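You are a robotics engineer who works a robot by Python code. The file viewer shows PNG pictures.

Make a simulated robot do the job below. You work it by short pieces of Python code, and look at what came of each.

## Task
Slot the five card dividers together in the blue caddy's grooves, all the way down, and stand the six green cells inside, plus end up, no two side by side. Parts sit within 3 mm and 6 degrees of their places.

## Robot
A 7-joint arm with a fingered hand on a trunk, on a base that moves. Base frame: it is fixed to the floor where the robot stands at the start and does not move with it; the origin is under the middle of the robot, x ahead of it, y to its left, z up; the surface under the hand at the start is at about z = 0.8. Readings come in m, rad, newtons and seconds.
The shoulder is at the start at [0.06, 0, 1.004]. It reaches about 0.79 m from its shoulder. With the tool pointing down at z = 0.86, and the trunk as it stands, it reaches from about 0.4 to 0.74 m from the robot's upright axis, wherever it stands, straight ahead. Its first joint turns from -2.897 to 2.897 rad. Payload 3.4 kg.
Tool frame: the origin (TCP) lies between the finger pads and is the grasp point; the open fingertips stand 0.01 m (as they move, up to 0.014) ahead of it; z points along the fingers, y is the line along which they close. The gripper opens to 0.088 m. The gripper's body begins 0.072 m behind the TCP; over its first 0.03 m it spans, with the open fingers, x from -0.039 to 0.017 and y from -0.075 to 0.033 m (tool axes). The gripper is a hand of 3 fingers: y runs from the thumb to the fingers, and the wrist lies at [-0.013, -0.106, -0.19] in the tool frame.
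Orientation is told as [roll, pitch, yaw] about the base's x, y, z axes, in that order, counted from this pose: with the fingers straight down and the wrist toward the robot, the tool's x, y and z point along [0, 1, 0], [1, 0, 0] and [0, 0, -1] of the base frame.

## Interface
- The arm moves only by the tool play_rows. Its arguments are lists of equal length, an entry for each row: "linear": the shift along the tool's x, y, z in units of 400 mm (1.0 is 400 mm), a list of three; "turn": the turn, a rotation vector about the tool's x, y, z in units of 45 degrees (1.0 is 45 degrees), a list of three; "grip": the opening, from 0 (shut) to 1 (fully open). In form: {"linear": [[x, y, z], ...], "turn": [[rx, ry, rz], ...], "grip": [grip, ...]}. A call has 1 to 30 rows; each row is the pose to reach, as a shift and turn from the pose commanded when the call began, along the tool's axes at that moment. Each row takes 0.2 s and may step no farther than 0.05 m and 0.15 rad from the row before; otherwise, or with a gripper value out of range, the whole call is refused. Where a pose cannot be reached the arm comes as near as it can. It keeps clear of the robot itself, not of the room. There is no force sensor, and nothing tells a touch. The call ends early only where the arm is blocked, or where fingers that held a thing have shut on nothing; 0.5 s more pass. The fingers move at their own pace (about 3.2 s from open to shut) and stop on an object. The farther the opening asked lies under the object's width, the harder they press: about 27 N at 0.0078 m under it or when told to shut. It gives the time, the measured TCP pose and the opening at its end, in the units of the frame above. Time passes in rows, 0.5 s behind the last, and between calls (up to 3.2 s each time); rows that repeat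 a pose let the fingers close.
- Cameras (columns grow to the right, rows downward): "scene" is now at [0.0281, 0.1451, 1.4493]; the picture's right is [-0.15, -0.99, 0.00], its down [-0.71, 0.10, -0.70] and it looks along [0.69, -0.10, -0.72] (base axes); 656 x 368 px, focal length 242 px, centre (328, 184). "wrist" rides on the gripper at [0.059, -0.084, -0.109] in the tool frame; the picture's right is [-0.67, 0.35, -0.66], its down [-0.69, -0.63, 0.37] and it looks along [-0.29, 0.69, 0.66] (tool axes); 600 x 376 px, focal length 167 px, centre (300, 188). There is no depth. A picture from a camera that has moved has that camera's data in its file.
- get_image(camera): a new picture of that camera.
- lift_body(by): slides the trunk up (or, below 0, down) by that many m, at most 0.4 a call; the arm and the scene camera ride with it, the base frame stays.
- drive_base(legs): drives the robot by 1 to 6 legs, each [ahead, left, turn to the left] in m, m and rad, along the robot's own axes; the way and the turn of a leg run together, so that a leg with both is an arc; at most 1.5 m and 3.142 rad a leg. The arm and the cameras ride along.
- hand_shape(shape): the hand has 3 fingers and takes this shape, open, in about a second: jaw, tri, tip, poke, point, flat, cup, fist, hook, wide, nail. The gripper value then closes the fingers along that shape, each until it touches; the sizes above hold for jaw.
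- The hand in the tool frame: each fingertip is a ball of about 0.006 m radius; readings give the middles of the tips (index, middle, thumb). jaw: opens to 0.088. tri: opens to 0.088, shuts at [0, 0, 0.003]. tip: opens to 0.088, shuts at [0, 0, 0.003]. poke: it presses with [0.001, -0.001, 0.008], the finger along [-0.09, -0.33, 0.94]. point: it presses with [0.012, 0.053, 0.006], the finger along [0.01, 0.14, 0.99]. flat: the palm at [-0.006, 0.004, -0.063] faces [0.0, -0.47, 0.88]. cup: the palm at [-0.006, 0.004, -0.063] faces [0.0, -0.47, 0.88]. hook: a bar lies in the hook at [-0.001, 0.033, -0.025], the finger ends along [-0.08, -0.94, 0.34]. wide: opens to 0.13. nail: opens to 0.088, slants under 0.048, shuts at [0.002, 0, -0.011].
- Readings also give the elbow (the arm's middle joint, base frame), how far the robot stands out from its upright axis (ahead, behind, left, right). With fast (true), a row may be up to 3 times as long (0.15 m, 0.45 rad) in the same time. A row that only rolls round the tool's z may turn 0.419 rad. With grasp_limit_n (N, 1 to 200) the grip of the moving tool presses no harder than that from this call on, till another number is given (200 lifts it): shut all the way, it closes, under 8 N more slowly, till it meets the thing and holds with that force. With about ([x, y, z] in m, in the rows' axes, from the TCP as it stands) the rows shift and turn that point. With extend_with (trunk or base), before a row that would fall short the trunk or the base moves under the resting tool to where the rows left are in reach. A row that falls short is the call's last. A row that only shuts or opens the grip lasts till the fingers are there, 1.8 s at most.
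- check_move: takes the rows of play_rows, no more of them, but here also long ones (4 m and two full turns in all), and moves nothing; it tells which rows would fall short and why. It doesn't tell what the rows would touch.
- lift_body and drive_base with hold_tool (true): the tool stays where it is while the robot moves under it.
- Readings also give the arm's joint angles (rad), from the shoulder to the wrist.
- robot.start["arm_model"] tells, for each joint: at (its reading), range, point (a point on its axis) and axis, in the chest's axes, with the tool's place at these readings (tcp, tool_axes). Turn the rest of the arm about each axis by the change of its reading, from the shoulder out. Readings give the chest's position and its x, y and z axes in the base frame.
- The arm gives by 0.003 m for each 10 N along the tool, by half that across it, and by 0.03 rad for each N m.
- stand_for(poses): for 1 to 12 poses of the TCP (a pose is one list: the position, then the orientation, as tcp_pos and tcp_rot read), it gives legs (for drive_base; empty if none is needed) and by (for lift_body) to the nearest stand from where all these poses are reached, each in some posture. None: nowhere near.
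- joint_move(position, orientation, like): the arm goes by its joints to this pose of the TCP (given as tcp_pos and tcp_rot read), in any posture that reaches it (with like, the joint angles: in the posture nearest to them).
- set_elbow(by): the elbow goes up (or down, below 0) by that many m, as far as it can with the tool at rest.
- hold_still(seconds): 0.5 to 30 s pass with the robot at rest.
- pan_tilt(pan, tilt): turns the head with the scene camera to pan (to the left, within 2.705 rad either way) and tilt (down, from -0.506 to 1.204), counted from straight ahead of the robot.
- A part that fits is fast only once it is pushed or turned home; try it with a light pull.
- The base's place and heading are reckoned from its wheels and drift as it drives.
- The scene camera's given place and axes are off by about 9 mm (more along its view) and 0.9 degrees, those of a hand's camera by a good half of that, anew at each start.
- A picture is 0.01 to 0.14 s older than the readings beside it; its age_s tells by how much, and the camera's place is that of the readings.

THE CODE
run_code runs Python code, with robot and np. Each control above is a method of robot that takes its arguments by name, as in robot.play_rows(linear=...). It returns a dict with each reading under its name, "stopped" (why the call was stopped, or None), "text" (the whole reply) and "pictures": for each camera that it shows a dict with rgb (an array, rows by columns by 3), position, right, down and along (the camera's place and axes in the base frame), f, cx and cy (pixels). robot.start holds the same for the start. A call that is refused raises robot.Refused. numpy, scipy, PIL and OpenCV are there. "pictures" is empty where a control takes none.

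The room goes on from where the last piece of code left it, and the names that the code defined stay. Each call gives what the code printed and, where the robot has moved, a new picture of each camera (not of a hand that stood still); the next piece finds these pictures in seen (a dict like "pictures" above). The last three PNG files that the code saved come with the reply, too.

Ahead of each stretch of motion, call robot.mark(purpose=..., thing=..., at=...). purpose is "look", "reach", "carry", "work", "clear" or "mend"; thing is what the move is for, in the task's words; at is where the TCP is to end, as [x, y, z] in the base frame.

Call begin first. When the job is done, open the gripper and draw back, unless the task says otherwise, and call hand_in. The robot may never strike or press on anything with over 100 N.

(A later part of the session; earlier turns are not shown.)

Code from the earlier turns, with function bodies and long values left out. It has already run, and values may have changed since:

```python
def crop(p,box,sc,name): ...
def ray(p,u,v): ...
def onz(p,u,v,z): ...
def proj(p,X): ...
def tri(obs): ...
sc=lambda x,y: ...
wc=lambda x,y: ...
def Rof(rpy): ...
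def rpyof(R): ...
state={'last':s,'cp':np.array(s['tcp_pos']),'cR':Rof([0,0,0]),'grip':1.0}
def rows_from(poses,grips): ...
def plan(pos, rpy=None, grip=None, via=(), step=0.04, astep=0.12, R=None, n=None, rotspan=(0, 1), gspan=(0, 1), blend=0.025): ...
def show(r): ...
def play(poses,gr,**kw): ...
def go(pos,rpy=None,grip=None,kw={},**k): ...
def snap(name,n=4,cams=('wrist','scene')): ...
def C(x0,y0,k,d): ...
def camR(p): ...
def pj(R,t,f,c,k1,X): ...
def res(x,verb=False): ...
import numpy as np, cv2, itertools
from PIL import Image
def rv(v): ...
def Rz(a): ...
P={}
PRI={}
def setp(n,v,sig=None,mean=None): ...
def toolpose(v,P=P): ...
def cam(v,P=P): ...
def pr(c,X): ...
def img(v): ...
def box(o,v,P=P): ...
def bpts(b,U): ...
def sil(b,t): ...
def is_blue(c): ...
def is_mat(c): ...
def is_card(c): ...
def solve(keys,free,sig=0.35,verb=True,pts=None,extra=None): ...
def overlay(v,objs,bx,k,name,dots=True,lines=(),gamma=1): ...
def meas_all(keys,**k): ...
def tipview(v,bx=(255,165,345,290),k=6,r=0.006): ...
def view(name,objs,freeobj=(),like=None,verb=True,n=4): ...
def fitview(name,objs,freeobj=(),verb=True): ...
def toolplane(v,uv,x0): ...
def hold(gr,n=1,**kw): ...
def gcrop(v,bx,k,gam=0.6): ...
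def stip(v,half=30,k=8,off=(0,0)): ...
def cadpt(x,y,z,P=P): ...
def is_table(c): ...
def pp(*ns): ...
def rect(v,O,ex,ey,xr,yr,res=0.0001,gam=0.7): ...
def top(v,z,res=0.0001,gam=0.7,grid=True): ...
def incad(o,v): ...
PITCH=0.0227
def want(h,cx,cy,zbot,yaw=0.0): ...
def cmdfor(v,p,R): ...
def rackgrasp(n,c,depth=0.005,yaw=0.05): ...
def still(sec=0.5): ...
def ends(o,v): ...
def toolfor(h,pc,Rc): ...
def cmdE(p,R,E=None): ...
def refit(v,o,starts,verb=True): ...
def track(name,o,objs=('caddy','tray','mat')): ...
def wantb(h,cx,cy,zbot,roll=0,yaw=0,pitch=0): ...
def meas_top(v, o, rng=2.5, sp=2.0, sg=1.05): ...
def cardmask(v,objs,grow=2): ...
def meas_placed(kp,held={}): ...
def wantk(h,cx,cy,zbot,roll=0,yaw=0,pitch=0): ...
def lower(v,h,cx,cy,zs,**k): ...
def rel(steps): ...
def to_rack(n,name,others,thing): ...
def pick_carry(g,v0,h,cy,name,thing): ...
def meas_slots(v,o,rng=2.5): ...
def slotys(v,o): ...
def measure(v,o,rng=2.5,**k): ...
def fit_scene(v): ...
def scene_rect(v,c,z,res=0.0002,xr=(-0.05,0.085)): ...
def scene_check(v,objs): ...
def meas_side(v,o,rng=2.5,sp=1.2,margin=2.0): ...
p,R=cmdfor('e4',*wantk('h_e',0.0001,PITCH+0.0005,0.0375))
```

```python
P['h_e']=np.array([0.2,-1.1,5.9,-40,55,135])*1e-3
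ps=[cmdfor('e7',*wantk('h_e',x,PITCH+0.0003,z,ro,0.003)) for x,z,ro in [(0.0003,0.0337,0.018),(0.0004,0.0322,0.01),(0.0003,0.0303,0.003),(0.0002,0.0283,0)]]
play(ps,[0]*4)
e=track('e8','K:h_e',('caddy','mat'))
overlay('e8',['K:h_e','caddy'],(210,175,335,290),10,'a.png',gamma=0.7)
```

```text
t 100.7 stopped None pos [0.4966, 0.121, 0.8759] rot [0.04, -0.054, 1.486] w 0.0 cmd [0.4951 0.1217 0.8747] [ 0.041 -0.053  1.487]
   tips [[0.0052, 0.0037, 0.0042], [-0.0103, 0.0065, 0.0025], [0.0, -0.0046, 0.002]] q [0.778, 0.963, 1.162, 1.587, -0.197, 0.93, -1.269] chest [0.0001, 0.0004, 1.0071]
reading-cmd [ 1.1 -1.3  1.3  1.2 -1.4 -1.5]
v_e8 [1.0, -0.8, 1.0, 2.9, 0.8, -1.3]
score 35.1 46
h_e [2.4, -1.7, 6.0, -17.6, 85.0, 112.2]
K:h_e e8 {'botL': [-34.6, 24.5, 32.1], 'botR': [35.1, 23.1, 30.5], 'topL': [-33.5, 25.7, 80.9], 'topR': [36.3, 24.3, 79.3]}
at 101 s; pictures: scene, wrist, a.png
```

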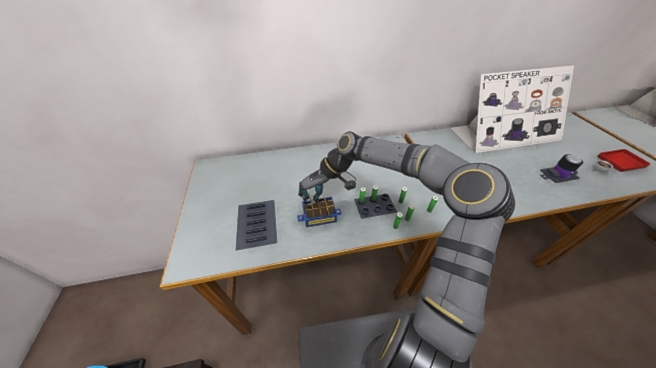

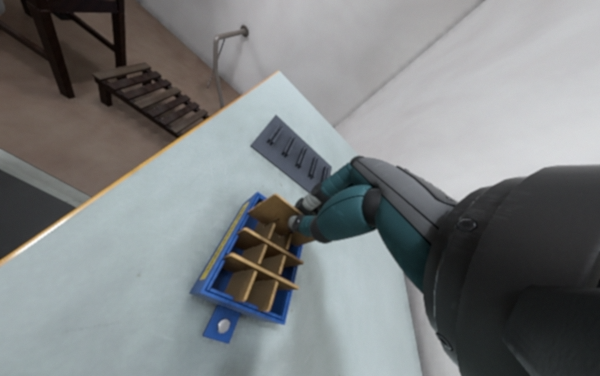

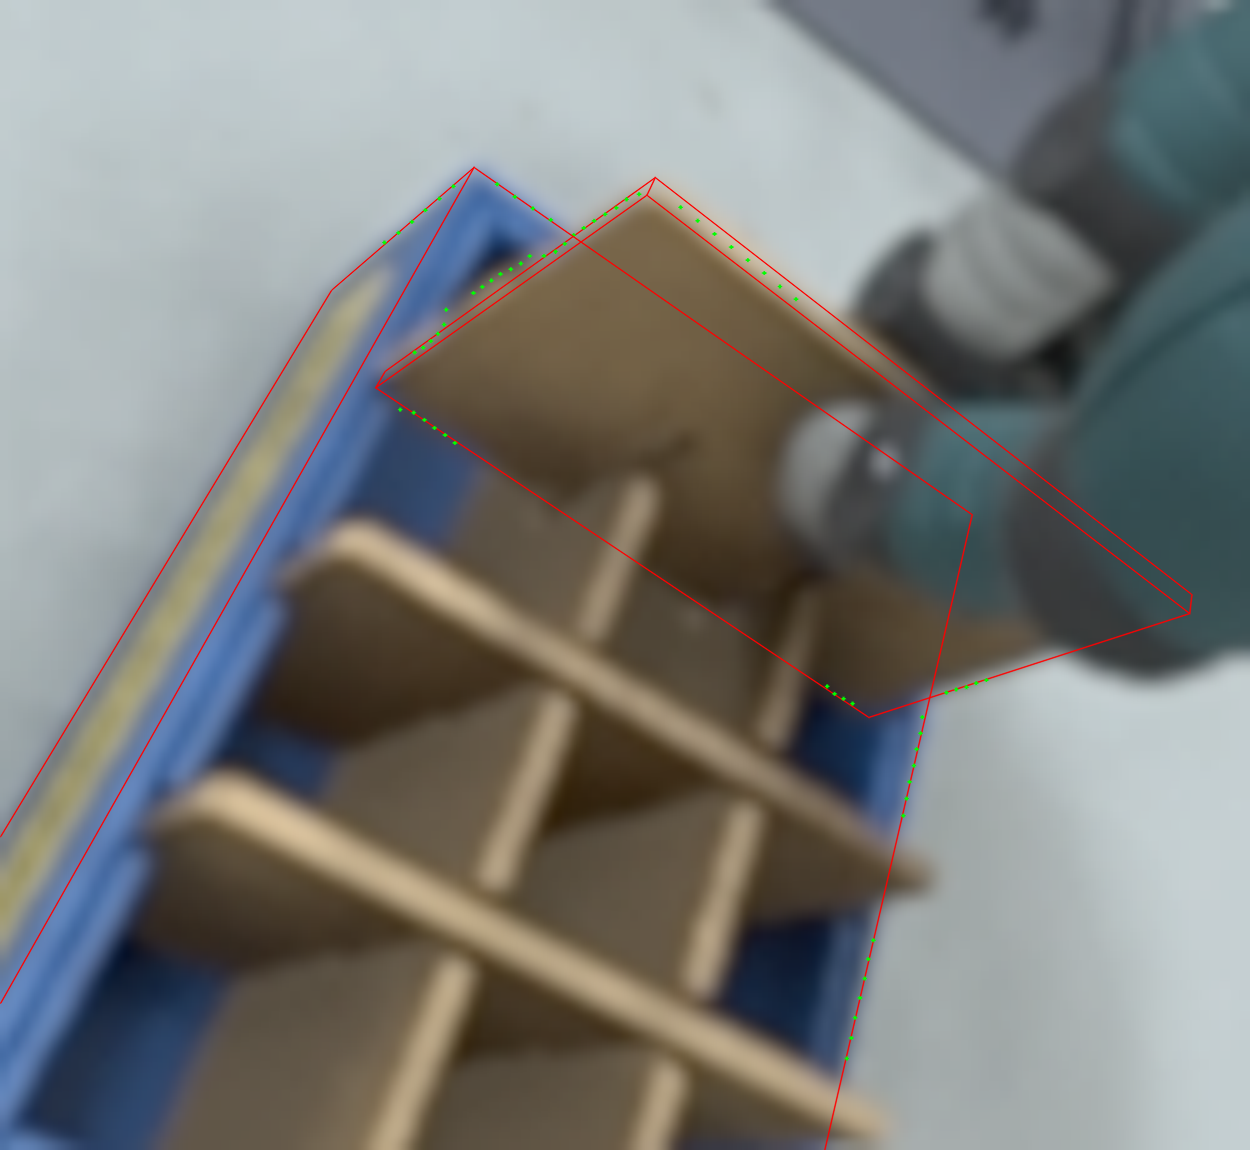

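```python
PRI['h_e']=(np.array([0.3,-1.5,7.5,-20,60,120])*1e-3,np.array([0.0004,0.003,0.002,0.1,0.1,0.15]))
refit('e8','K:h_e',[P['h_e'].copy()])
robot.mark(purpose='mend',thing='third short card divider',at=(state['cp']+[0,0,0.005]).tolist())
c0=state['cp']+[0.0002,0,0.005]
play([(c0,state['cR'])]*2,[0,0.08])
view('e9',['caddy','mat'],verb=False);pp('v_e9')
overlay('e9',['K:p5','caddy'],(210,175,335,290),10,'a.png',gamma=0.7)
```

```text
score 32.9 47
h_e [0.3, -1.0, 8.8, 3.1, 71.2, 126.8]
K:h_e e8 {'botL': [-36.4, 22.6, 35.5], 'botR': [33.3, 22.2, 32.6], 'topL': [-34.3, 23.1, 84.2], 'topR': [35.4, 22.7, 81.3]}
t 102.4 stopped None pos [0.4959, 0.1223, 0.8773] rot [0.043, -0.054, 1.484] w 0.007 cmd [0.4953 0.1217 0.8797] [ 0.041 -0.053  1.487]
   tips [[0.0038, 0.0095, 0.0039], [-0.0103, 0.0086, 0.0034], [0.0003, -0.0099, 0.0022]] q [0.782, 0.956, 1.164, 1.592, -0.195, 0.93, -1.265] chest [0.0006, 0.0005, 1.007]
reading-cmd [ 0.2 -0.4 -2.8  1.5  1.6 -3.3]
v_e9 [-0.1, -0.5, -3.0, 0.7, 2.3, -1.2]
at 102 s; pictures: scene, wrist, a.png
```

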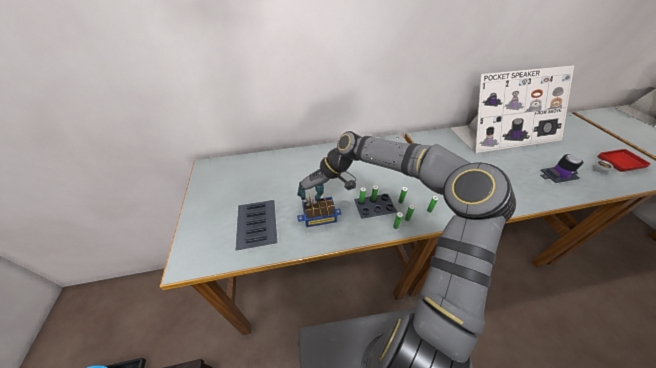

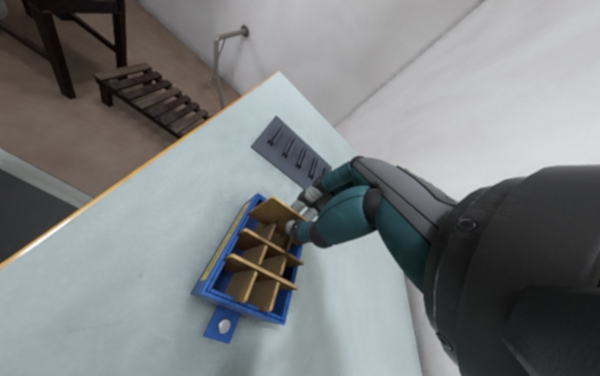

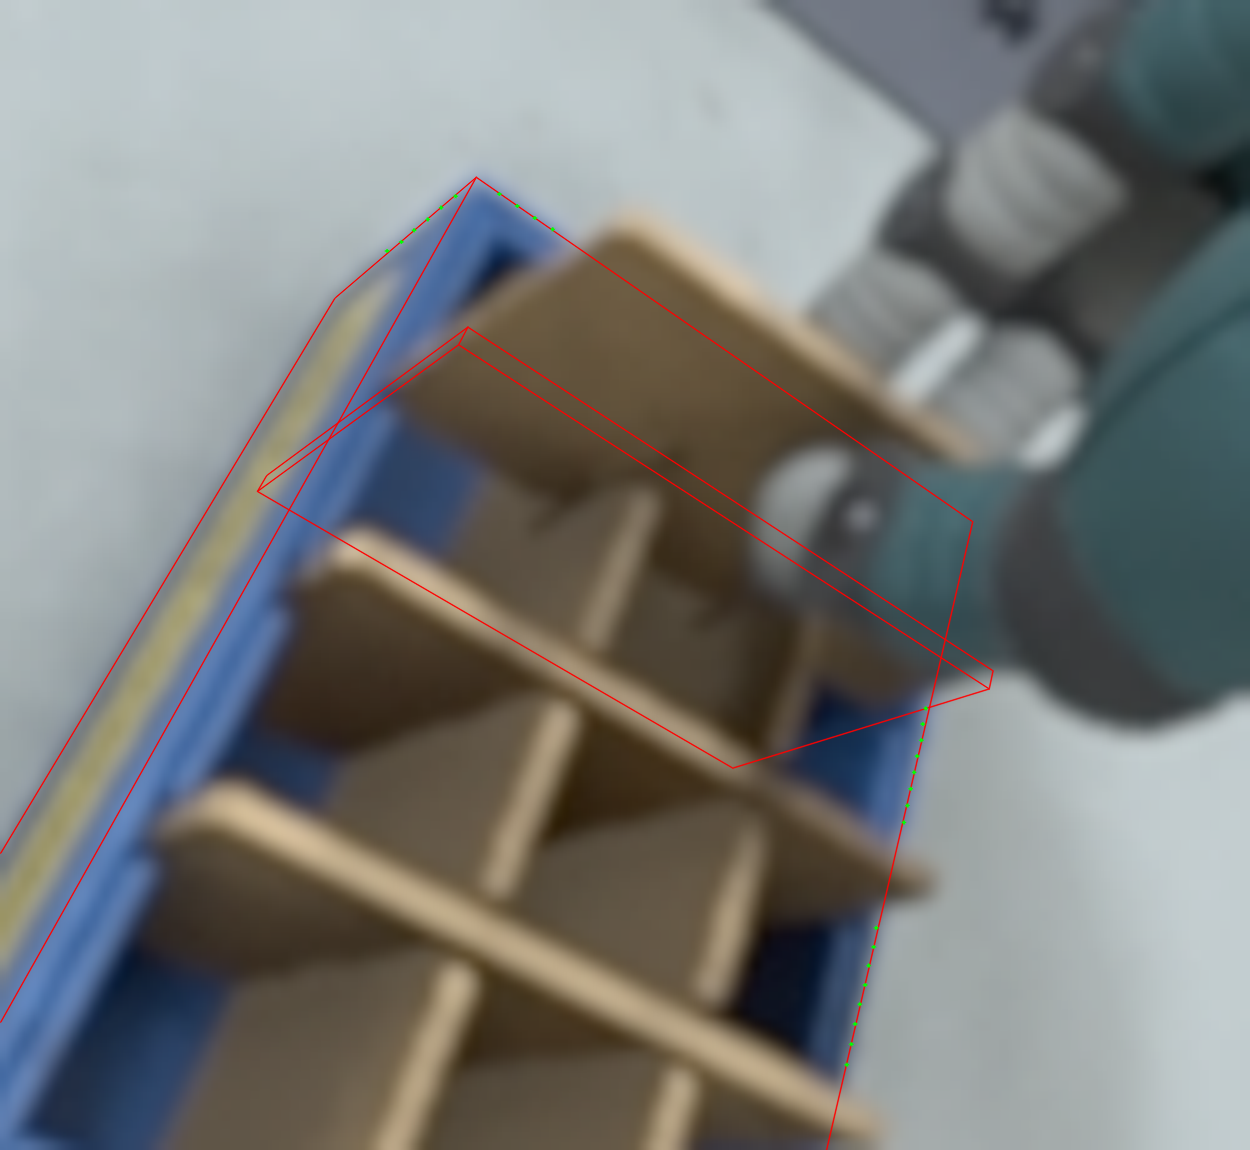

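```python
PRI['h_e']=(np.array([0,-1.5,7,0,60,130])*1e-3,np.array([0.002,0.003,0.003,0.1,0.1,0.15]))
refit('e9','K:h_e',[P['h_e']+[0,0,z,a,0,0] for z in(0,-0.002) for a in (-0.03,0,0.03)])
def slotcon(v,h,y0):
    def fn(Q):
        b=box('K:'+h,v,Q);R=Rz(P['cad'][2]);O=cadpt(0,0,0)
        return np.array([(((bpts(b,np.array(U))-O)@R)[1]-y0)/s_ for U,s_ in [((.5,1,0),0.0003),((.5,0,0),0.0003),((.5,.5,.3),0.0003)]])
    return fn
for v in ['e5','e6','e7','e8','e9']:
    refit(v,'K:h_e',[np.array(h)*1e-3 for h in [(-0.4,-0.4,5.9,-62.7,28.5,147.2),(0.3,-1.2,5.9,-34.5,65.0,131.9),(0.3,-1.0,8.8,3.1,71.2,126.8),(0,-1,7,0,60,130)]],False)
    solve([(v,'K:h_e')],['h_e'],pts=[],extra=[slotcon(v,'h_e',PITCH)],verb=False);pp('h_e');incad('K:h_e',v)
overlay('e9',['K:h_e','caddy'],(230,185,330,260),13,'a.png',gamma=0.7)
Image.fromarray(scene_check('e9',['K:h_e','K:p3','K:p4'])).save('b.png')
R=Rz(P['cad'][2])
Image.fromarray(np.vstack([rect(v,cadpt(0,PITCH-0.0011,0),R[:,0],-R[:,2],(-.045,.045),(-.09,-.01),0.00015,0.6) for v in['e8','e9']])).save('c.png')
```

```text
score 22.5 34
h_e [-0.4, -1.4, 6.4, 16.5, 34.2, 169.2]
K:h_e e9 {'botL': [-37.5, 22.5, 34.5], 'botR': [32.1, 25.1, 30.8], 'topL': [-34.9, 21.3, 83.2], 'topR': [34.8, 23.9, 79.4]}
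h_e [-0.6, -0.7, 6.5, -23.4, 34.7, 181.6]
K:h_e e5 {'botL': [-35.0, 22.9, 32.1], 'botR': [34.7, 22.0, 35.3], 'topL': [-37.2, 24.8, 80.8], 'topR': [32.5, 23.9, 84.0]}
h_e [-0.8, -1.1, 6.3, -42.6, 17.3, 151.2]
K:h_e e6 {'botL': [-34.1, 22.8, 36.2], 'botR': [35.6, 22.1, 39.3], 'topL': [-36.2, 23.6, 84.9], 'topR': [33.5, 23.0, 88.0]}
h_e [-0.4, -1.0, 6.9, -28.6, 60.3, 138.4]
K:h_e e7 {'botL': [-36.3, 22.6, 34.8], 'botR': [33.4, 22.1, 32.7], 'topL': [-34.8, 24.6, 83.5], 'topR': [34.9, 24.1, 81.5]}
h_e [0.6, -1.1, 8.4, 0.5, 73.6, 127.1]
K:h_e e8 {'botL': [-36.1, 22.8, 35.1], 'botR': [33.6, 22.4, 32.3], 'topL': [-34.2, 23.4, 83.8], 'topR': [35.5, 23.0, 81.1]}
h_e [-1.2, -1.6, 6.5, 11.2, 36.3, 132.3]
K:h_e e9 {'botL': [-37.2, 22.8, 34.5], 'botR': [32.5, 22.9, 31.0], 'topL': [-34.8, 21.7, 83.2], 'topR': [34.9, 21.7, 79.7]}
at 102 s; pictures: a.png, b.png, c.png
```

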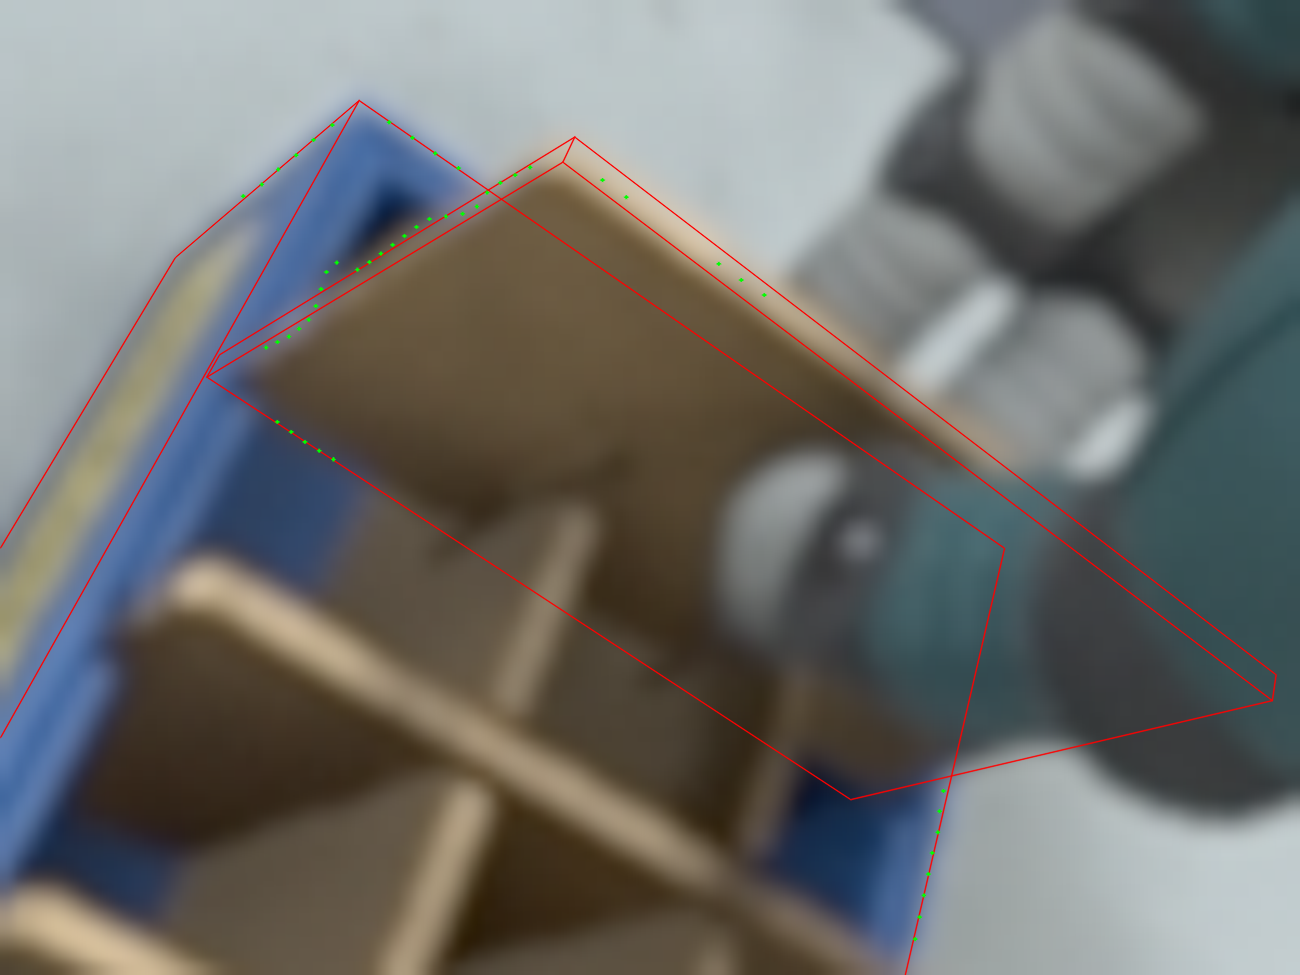

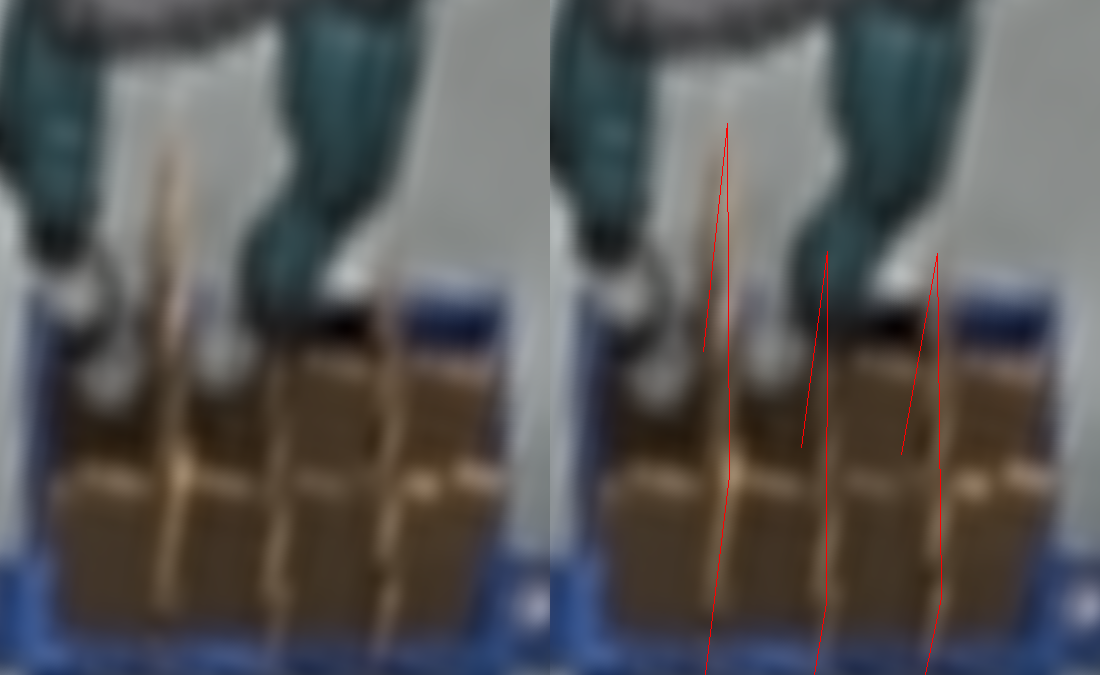

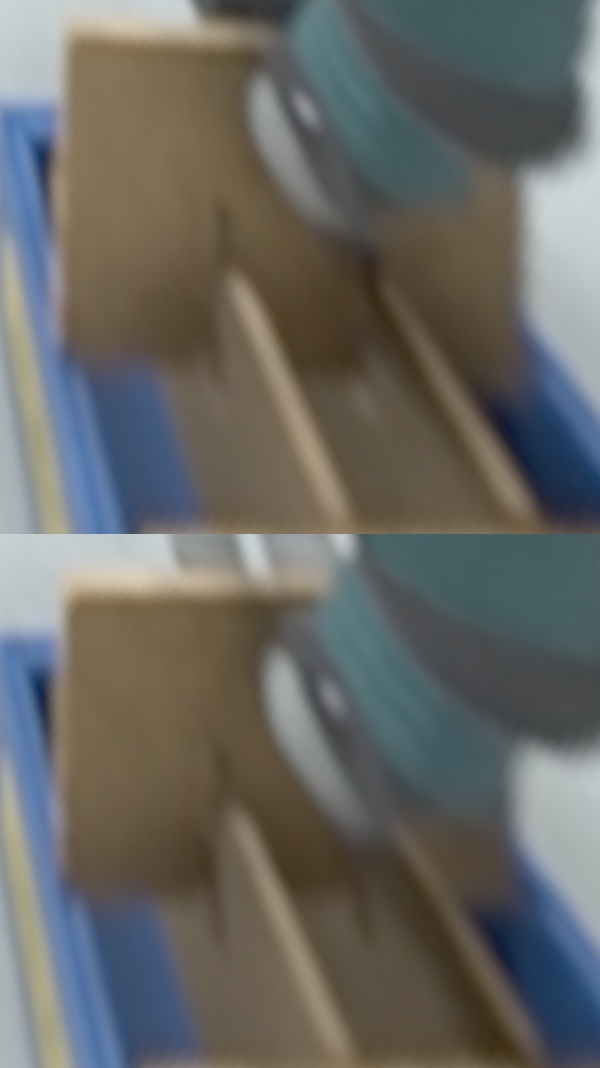

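```python
setp('h_f',np.array([-0.5,-1.2,5.6,0,25,0])*1e-3,[0.001,0.003,0.001,0.1,0.1,0.08])
p,R=cmdfor('e9',*wantk('h_f',0.0,PITCH-0.0002,0.0330))
robot.mark(purpose='mend',thing='third short card divider',at=p.tolist())
ps,gs=plan(p,R=R,n=2)
play(ps+[ps[-1]]*2,gs+[0,0])
e=track('f0','K:h_f',('caddy','mat'))
rel([(0,0,2.5),(0,0,5)])
e=track('f1','K:h_f',('caddy','mat'))
solve([('f1','K:h_f')],['h_f'],pts=[],extra=[slotcon('f1','h_f',PITCH+0.0003)],verb=False);pp('h_f');incad('K:h_f','f1')
overlay('f1',['K:h_f','caddy'],(210,175,335,290),10,'a.png',gamma=0.7)
overlay('f0',['K:h_f','caddy'],(210,175,335,290),10,'b.png',gamma=0.7)
```

```text
t 104.3 stopped None pos [0.4964, 0.1201, 0.8789] rot [0.002, -0.028, 1.617] w 0.0 cmd [0.4957 0.1214 0.8809] [-0.002 -0.024  1.622]
   tips [[0.0041, 0.0023, 0.0033], [-0.0086, 0.0043, 0.0031], [0.0, -0.0069, 0.0014]] q [0.749, 0.976, 1.173, 1.543, -0.234, 1.009, -1.356] chest [0.0005, 0.0005, 1.007]
reading-cmd [ 0.4 -1.  -1.1  3.6  4.5 -4.7]
v_f0 [-0.1, -0.6, -2.3, 3.0, 4.7, -3.2]
score 41.9 51
h_f [-2.2, -1.4, 4.8, 11.9, -39.6, 25.1]
K:h_f f0 {'botL': [-35.4, 23.2, 33.5], 'botR': [34.4, 24.9, 32.6], 'topL': [-34.7, 20.0, 82.2], 'topR': [35.1, 21.6, 81.2]}
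t 105.1 stopped None pos [0.4969, 0.1205, 0.8839] rot [0.001, -0.027, 1.619] w 0.0 cmd [0.4957 0.1214 0.8859] [-0.002 -0.024  1.622]
   tips [[0.0041, 0.0023, 0.0033], [-0.0086, 0.0043, 0.0031], [-0.0009, -0.0063, 0.0031]] q [0.747, 0.969, 1.178, 1.534, -0.23, 1.021, -1.353] chest [0.0006, 0.0005, 1.007]
reading-cmd [ 0.5 -0.9 -1.7  2.6  3.4 -2.7]
v_f1 [0.7, -0.4, -2.1, 3.1, 4.6, -2.8]
score 43.3 56
h_f [-2.9, -1.0, 5.7, 15.8, 1.4, 107.2]
K:h_f f1 {'botL': [-34.9, 17.8, 39.5], 'botR': [34.5, 25.1, 38.5], 'topL': [-34.0, 16.5, 88.3], 'topR': [35.4, 23.9, 87.3]}
h_f [-3.6, -1.7, 4.8, -11.1, -55.3, 21.3]
K:h_f f1 {'botL': [-33.1, 22.9, 37.9], 'botR': [36.7, 24.2, 38.6], 'topL': [-33.5, 18.9, 86.5], 'topR': [36.2, 20.2, 87.2]}
at 105 s; pictures: scene, wrist, a.png, b.png
```

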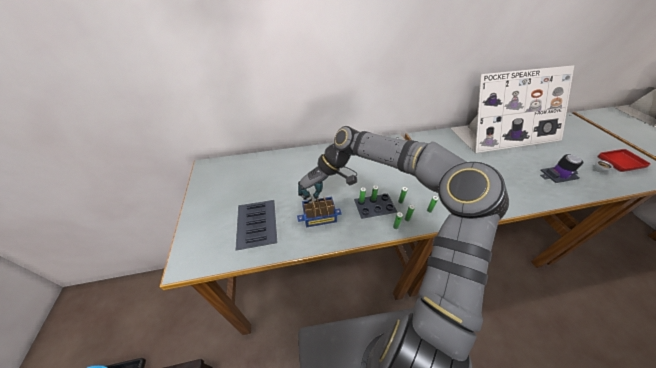

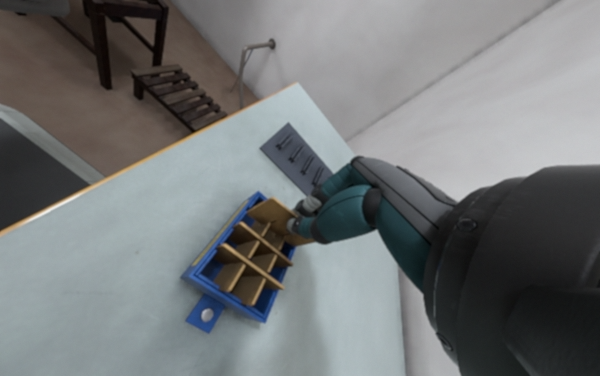

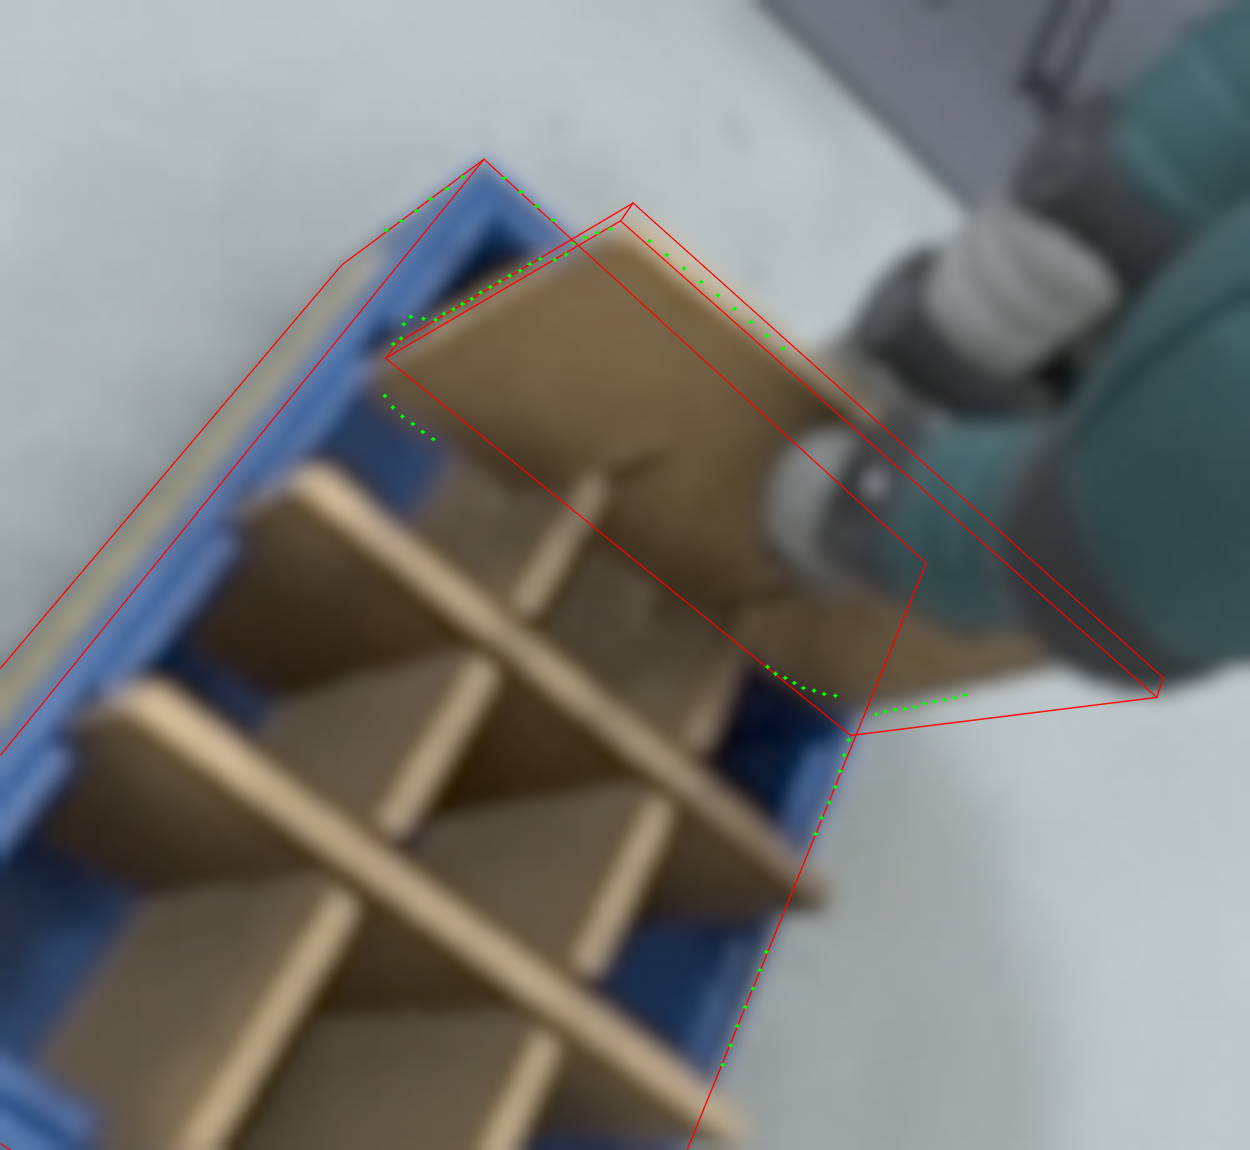

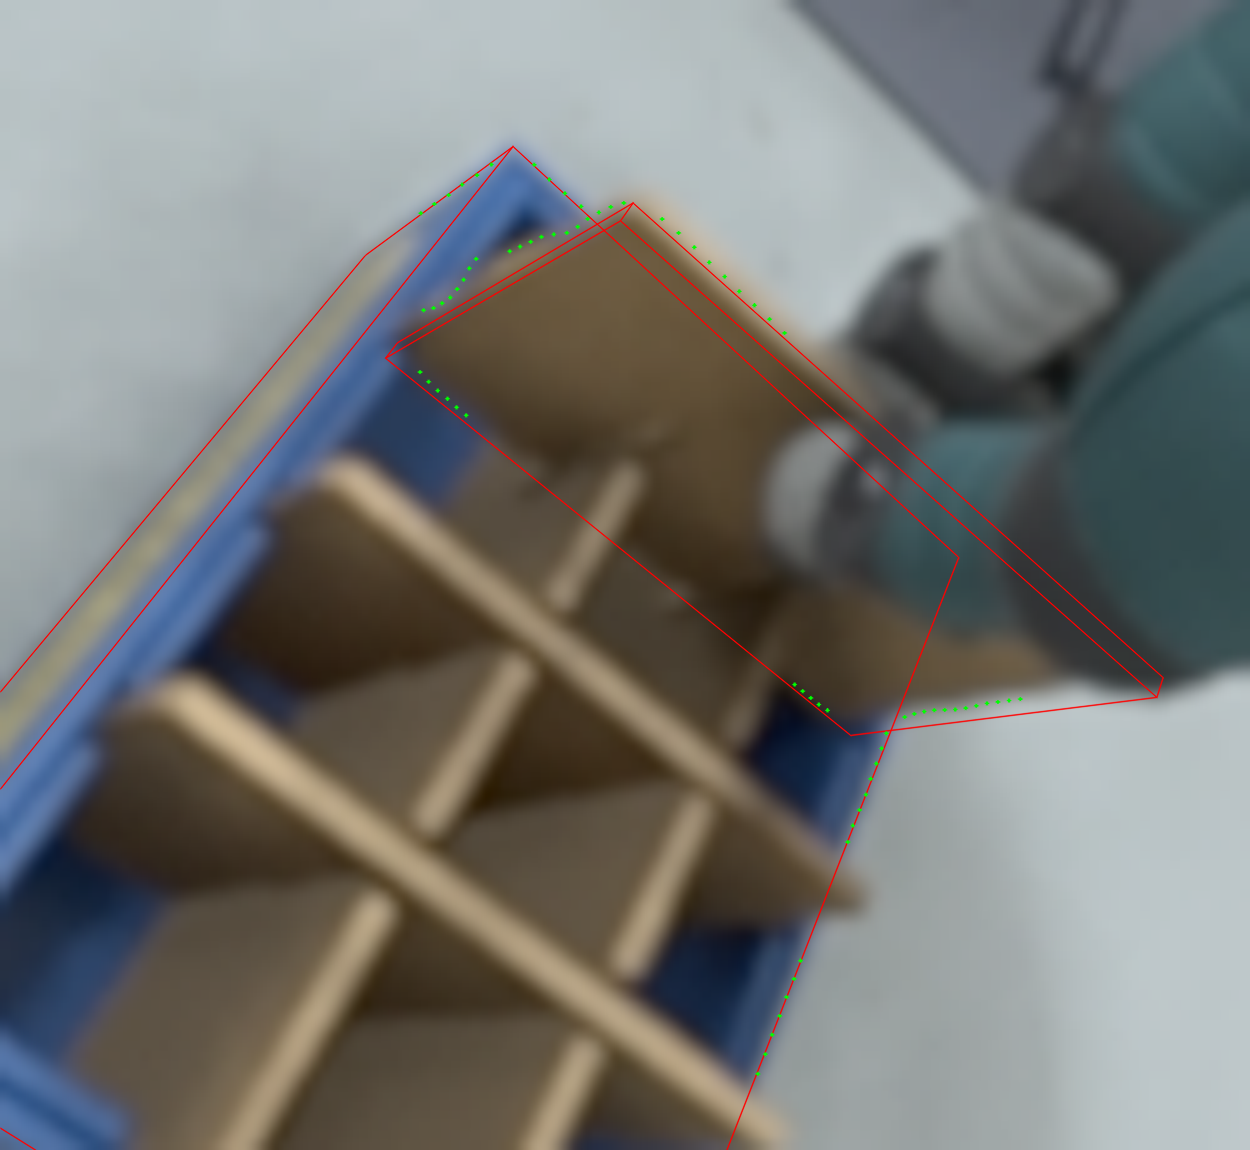

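```python
P['h_f']=np.array([-2.6,-1.1,5.4,13,1.4,105])*1e-3
PRI['h_f']=(np.array([-2.0,-1.2,5.2,10,0,100])*1e-3,np.array([0.0007,0.003,0.001,0.1,0.1,0.1]))
p,R=cmdfor('f1',*wantk('h_f',0.0001,PITCH+0.0002,0.0380))
go(p,R=R,n=3)
e=track('f2','K:h_f',('caddy','mat'))
overlay('f2',['K:h_f','caddy'],(210,175,335,290),10,'a.png',gamma=0.7)
Image.fromarray(scene_check('f2',['K:h_f','K:p3','K:p4'])).save('b.png')
Image.fromarray(top('f2',P['cadD'][2])).save('c.png')
```

```text
t 106.0 stopped None pos [0.4968, 0.1232, 0.8851] rot [-0.016, 0.0, 1.518] w 0.0 cmd [0.4953 0.1237 0.8851] [-1.800e-02  1.000e-03  1.518e+00]
   tips [[0.0041, 0.0023, 0.0033], [-0.0086, 0.0043, 0.0031], [-0.0009, -0.0063, 0.0031]] q [0.773, 0.904, 1.171, 1.616, -0.223, 0.913, -1.269] chest [0.0005, 0.0005, 1.007]
reading-cmd [ 0.9 -0.7 -0.5  0.9  1.6 -0.4]
v_f2 [0.1, -0.9, -1.2, 3.4, 2.7, 0.4]
score 40.7 52
h_f [-3.1, -1.3, 6.1, 26.9, 1.0, 121.0]
K:h_f f2 {'botL': [-35.8, 21.2, 40.0], 'botR': [33.9, 22.6, 39.1], 'topL': [-35.2, 21.2, 88.7], 'topR': [34.5, 22.5, 87.9]}
at 106 s; pictures: scene, wrist, a.png, b.png, c.png
```

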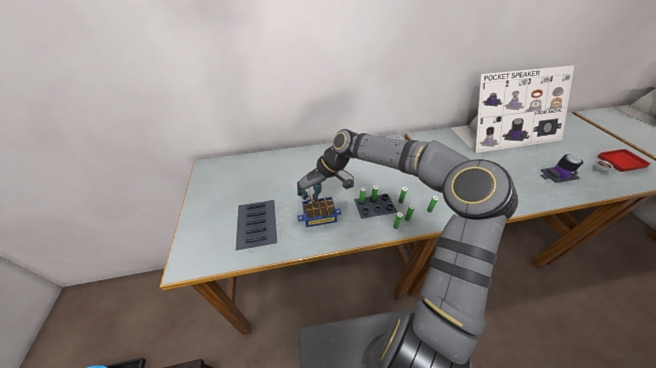

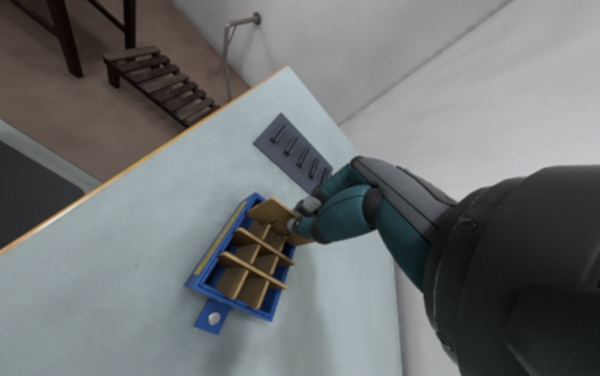

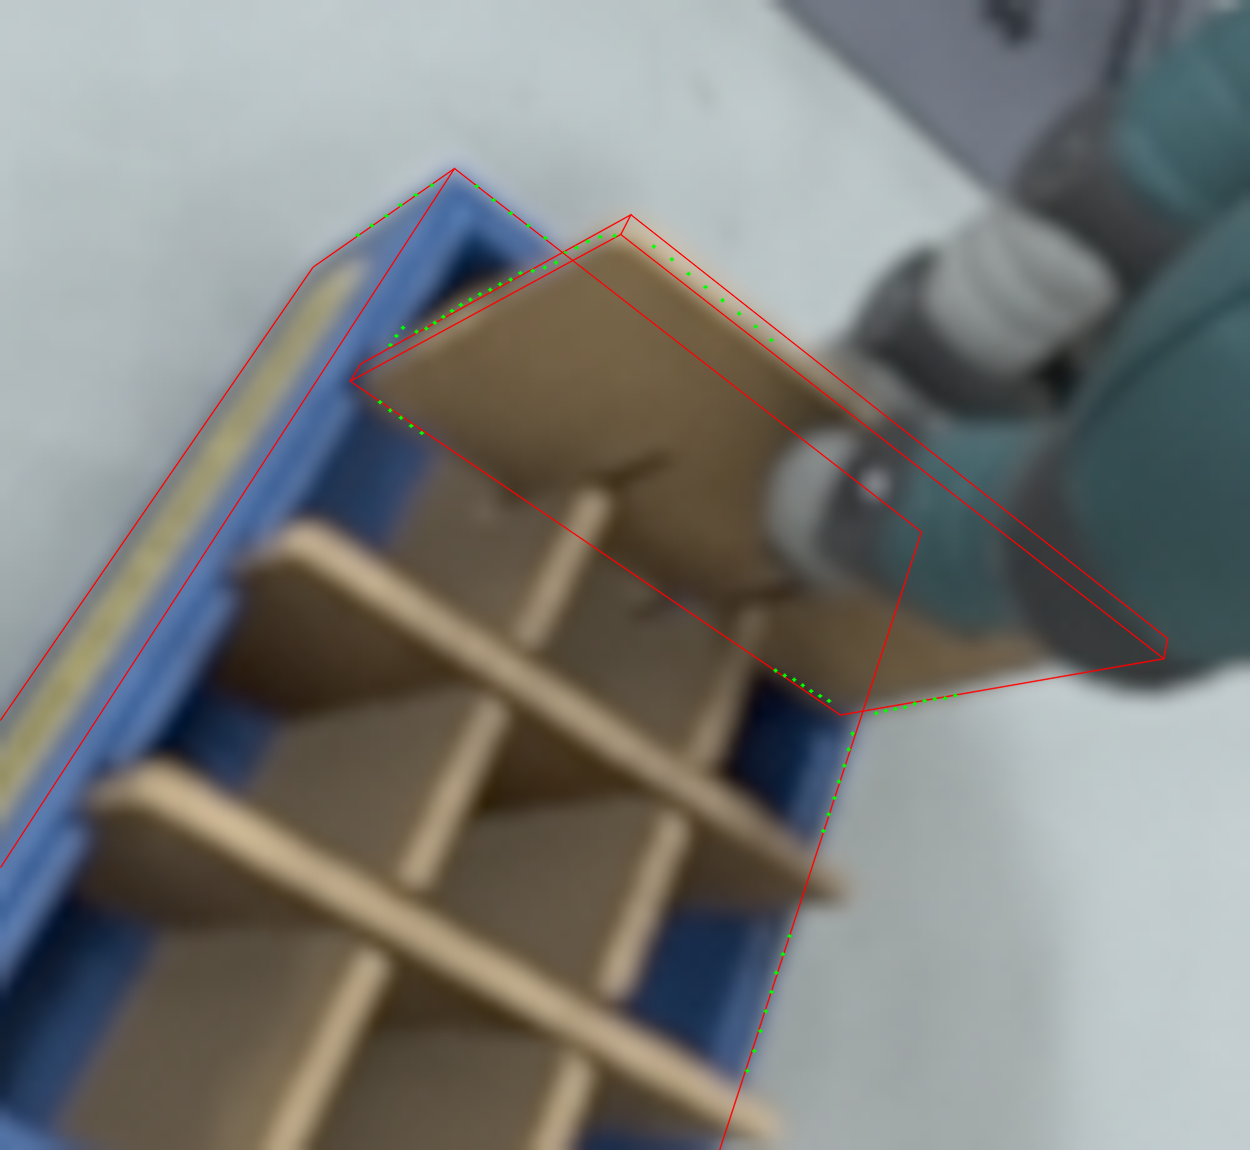

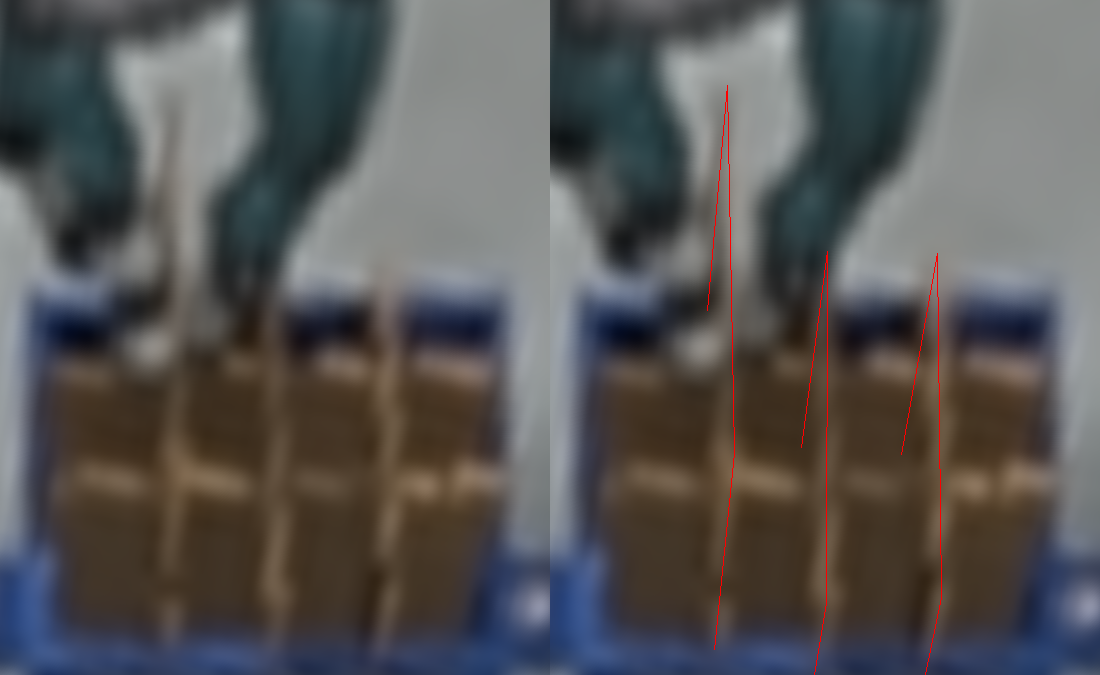

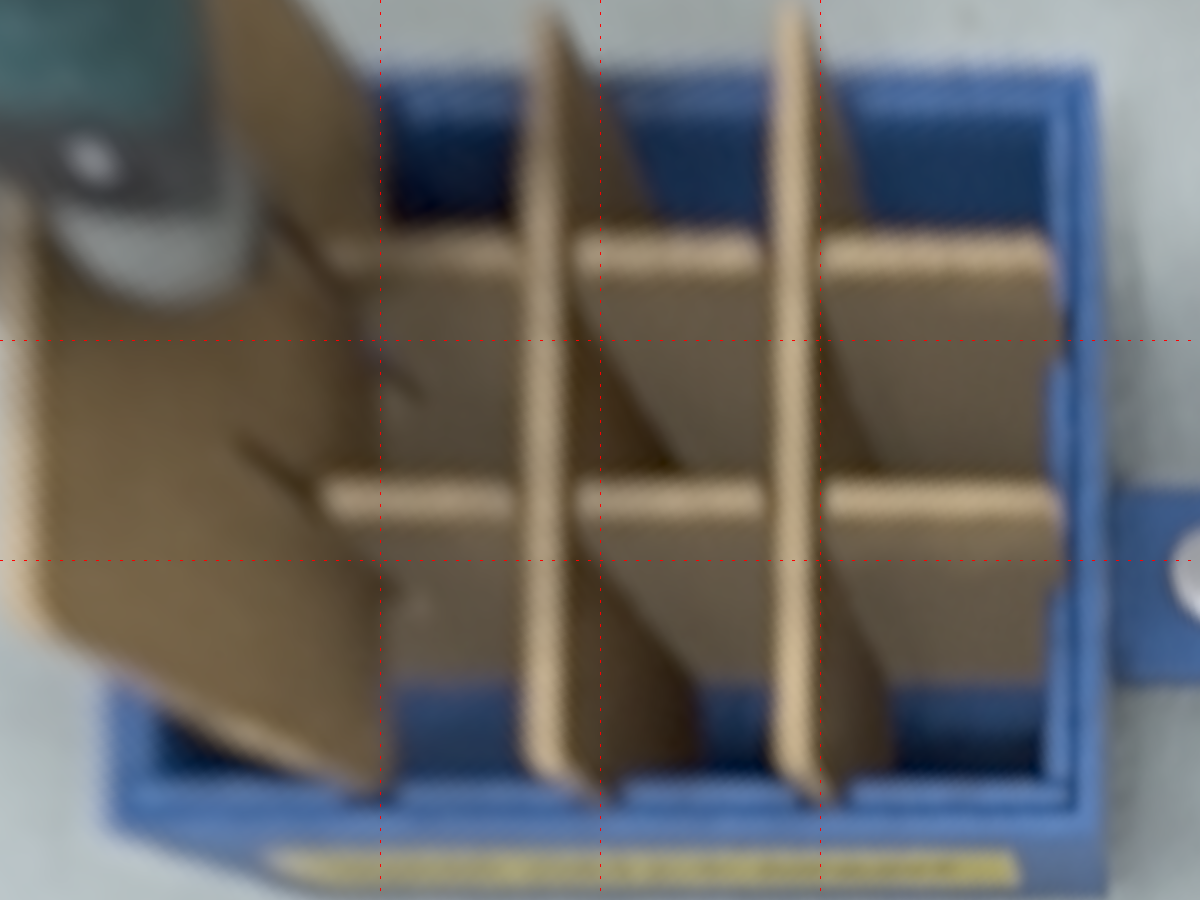

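```python
P['h_f']=np.array([-2.5,-1.5,5.3,20,1.0,120])*1e-3;incad('K:h_f','f2')
robot.mark(purpose='work',thing='third short card divider',at=wantk('h_f',0,PITCH,0.019)[0].tolist())
lower('f2','h_f',0.0,PITCH+0.0003,[0.0380,0.0368,0.0352,0.0335,0.0322])
e=track('f3','K:h_f',('caddy','mat'))
overlay('f3',['K:h_f','caddy'],(210,175,335,290),10,'a.png',gamma=0.7)
Image.fromarray(np.vstack([gcrop(v,(235,190,325,250),10,0.7) for v in['f2','f3']])).save('c.png')
```

```text
K:h_f f2 {'botL': [-35.2, 21.9, 38.9], 'botR': [34.5, 23.2, 38.5], 'topL': [-35.0, 21.8, 87.7], 'topR': [34.8, 23.1, 87.3]}
t 107.5 stopped None pos [0.4968, 0.1232, 0.8785] rot [-0.025, -0.002, 1.499] w 0.0 cmd [0.4955 0.1242 0.8786] [-2.3e-02  1.0e-03  1.5e+00]
   tips [[0.0049, 0.0017, 0.0035], [-0.009, 0.005, 0.0031], [-0.0008, -0.0067, 0.002]] q [0.777, 0.902, 1.162, 1.637, -0.227, 0.874, -1.264] chest [0.0004, 0.0005, 1.0071]
reading-cmd [ 1.  -0.9 -1.1  2.8 -2.4 -1.2]
v_f3 [0.9, -1.2, -0.9, 4.1, -2.2, -0.9]
score 35.0 48
h_f [-2.6, -1.1, 6.2, 11.3, -6.3, 117.7]
K:h_f f3 {'botL': [-33.9, 23.1, 33.0], 'botR': [35.9, 22.9, 34.0], 'topL': [-34.6, 22.8, 81.7], 'topR': [35.2, 22.5, 82.7]}
at 107 s; pictures: scene, wrist, a.png, c.png
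```

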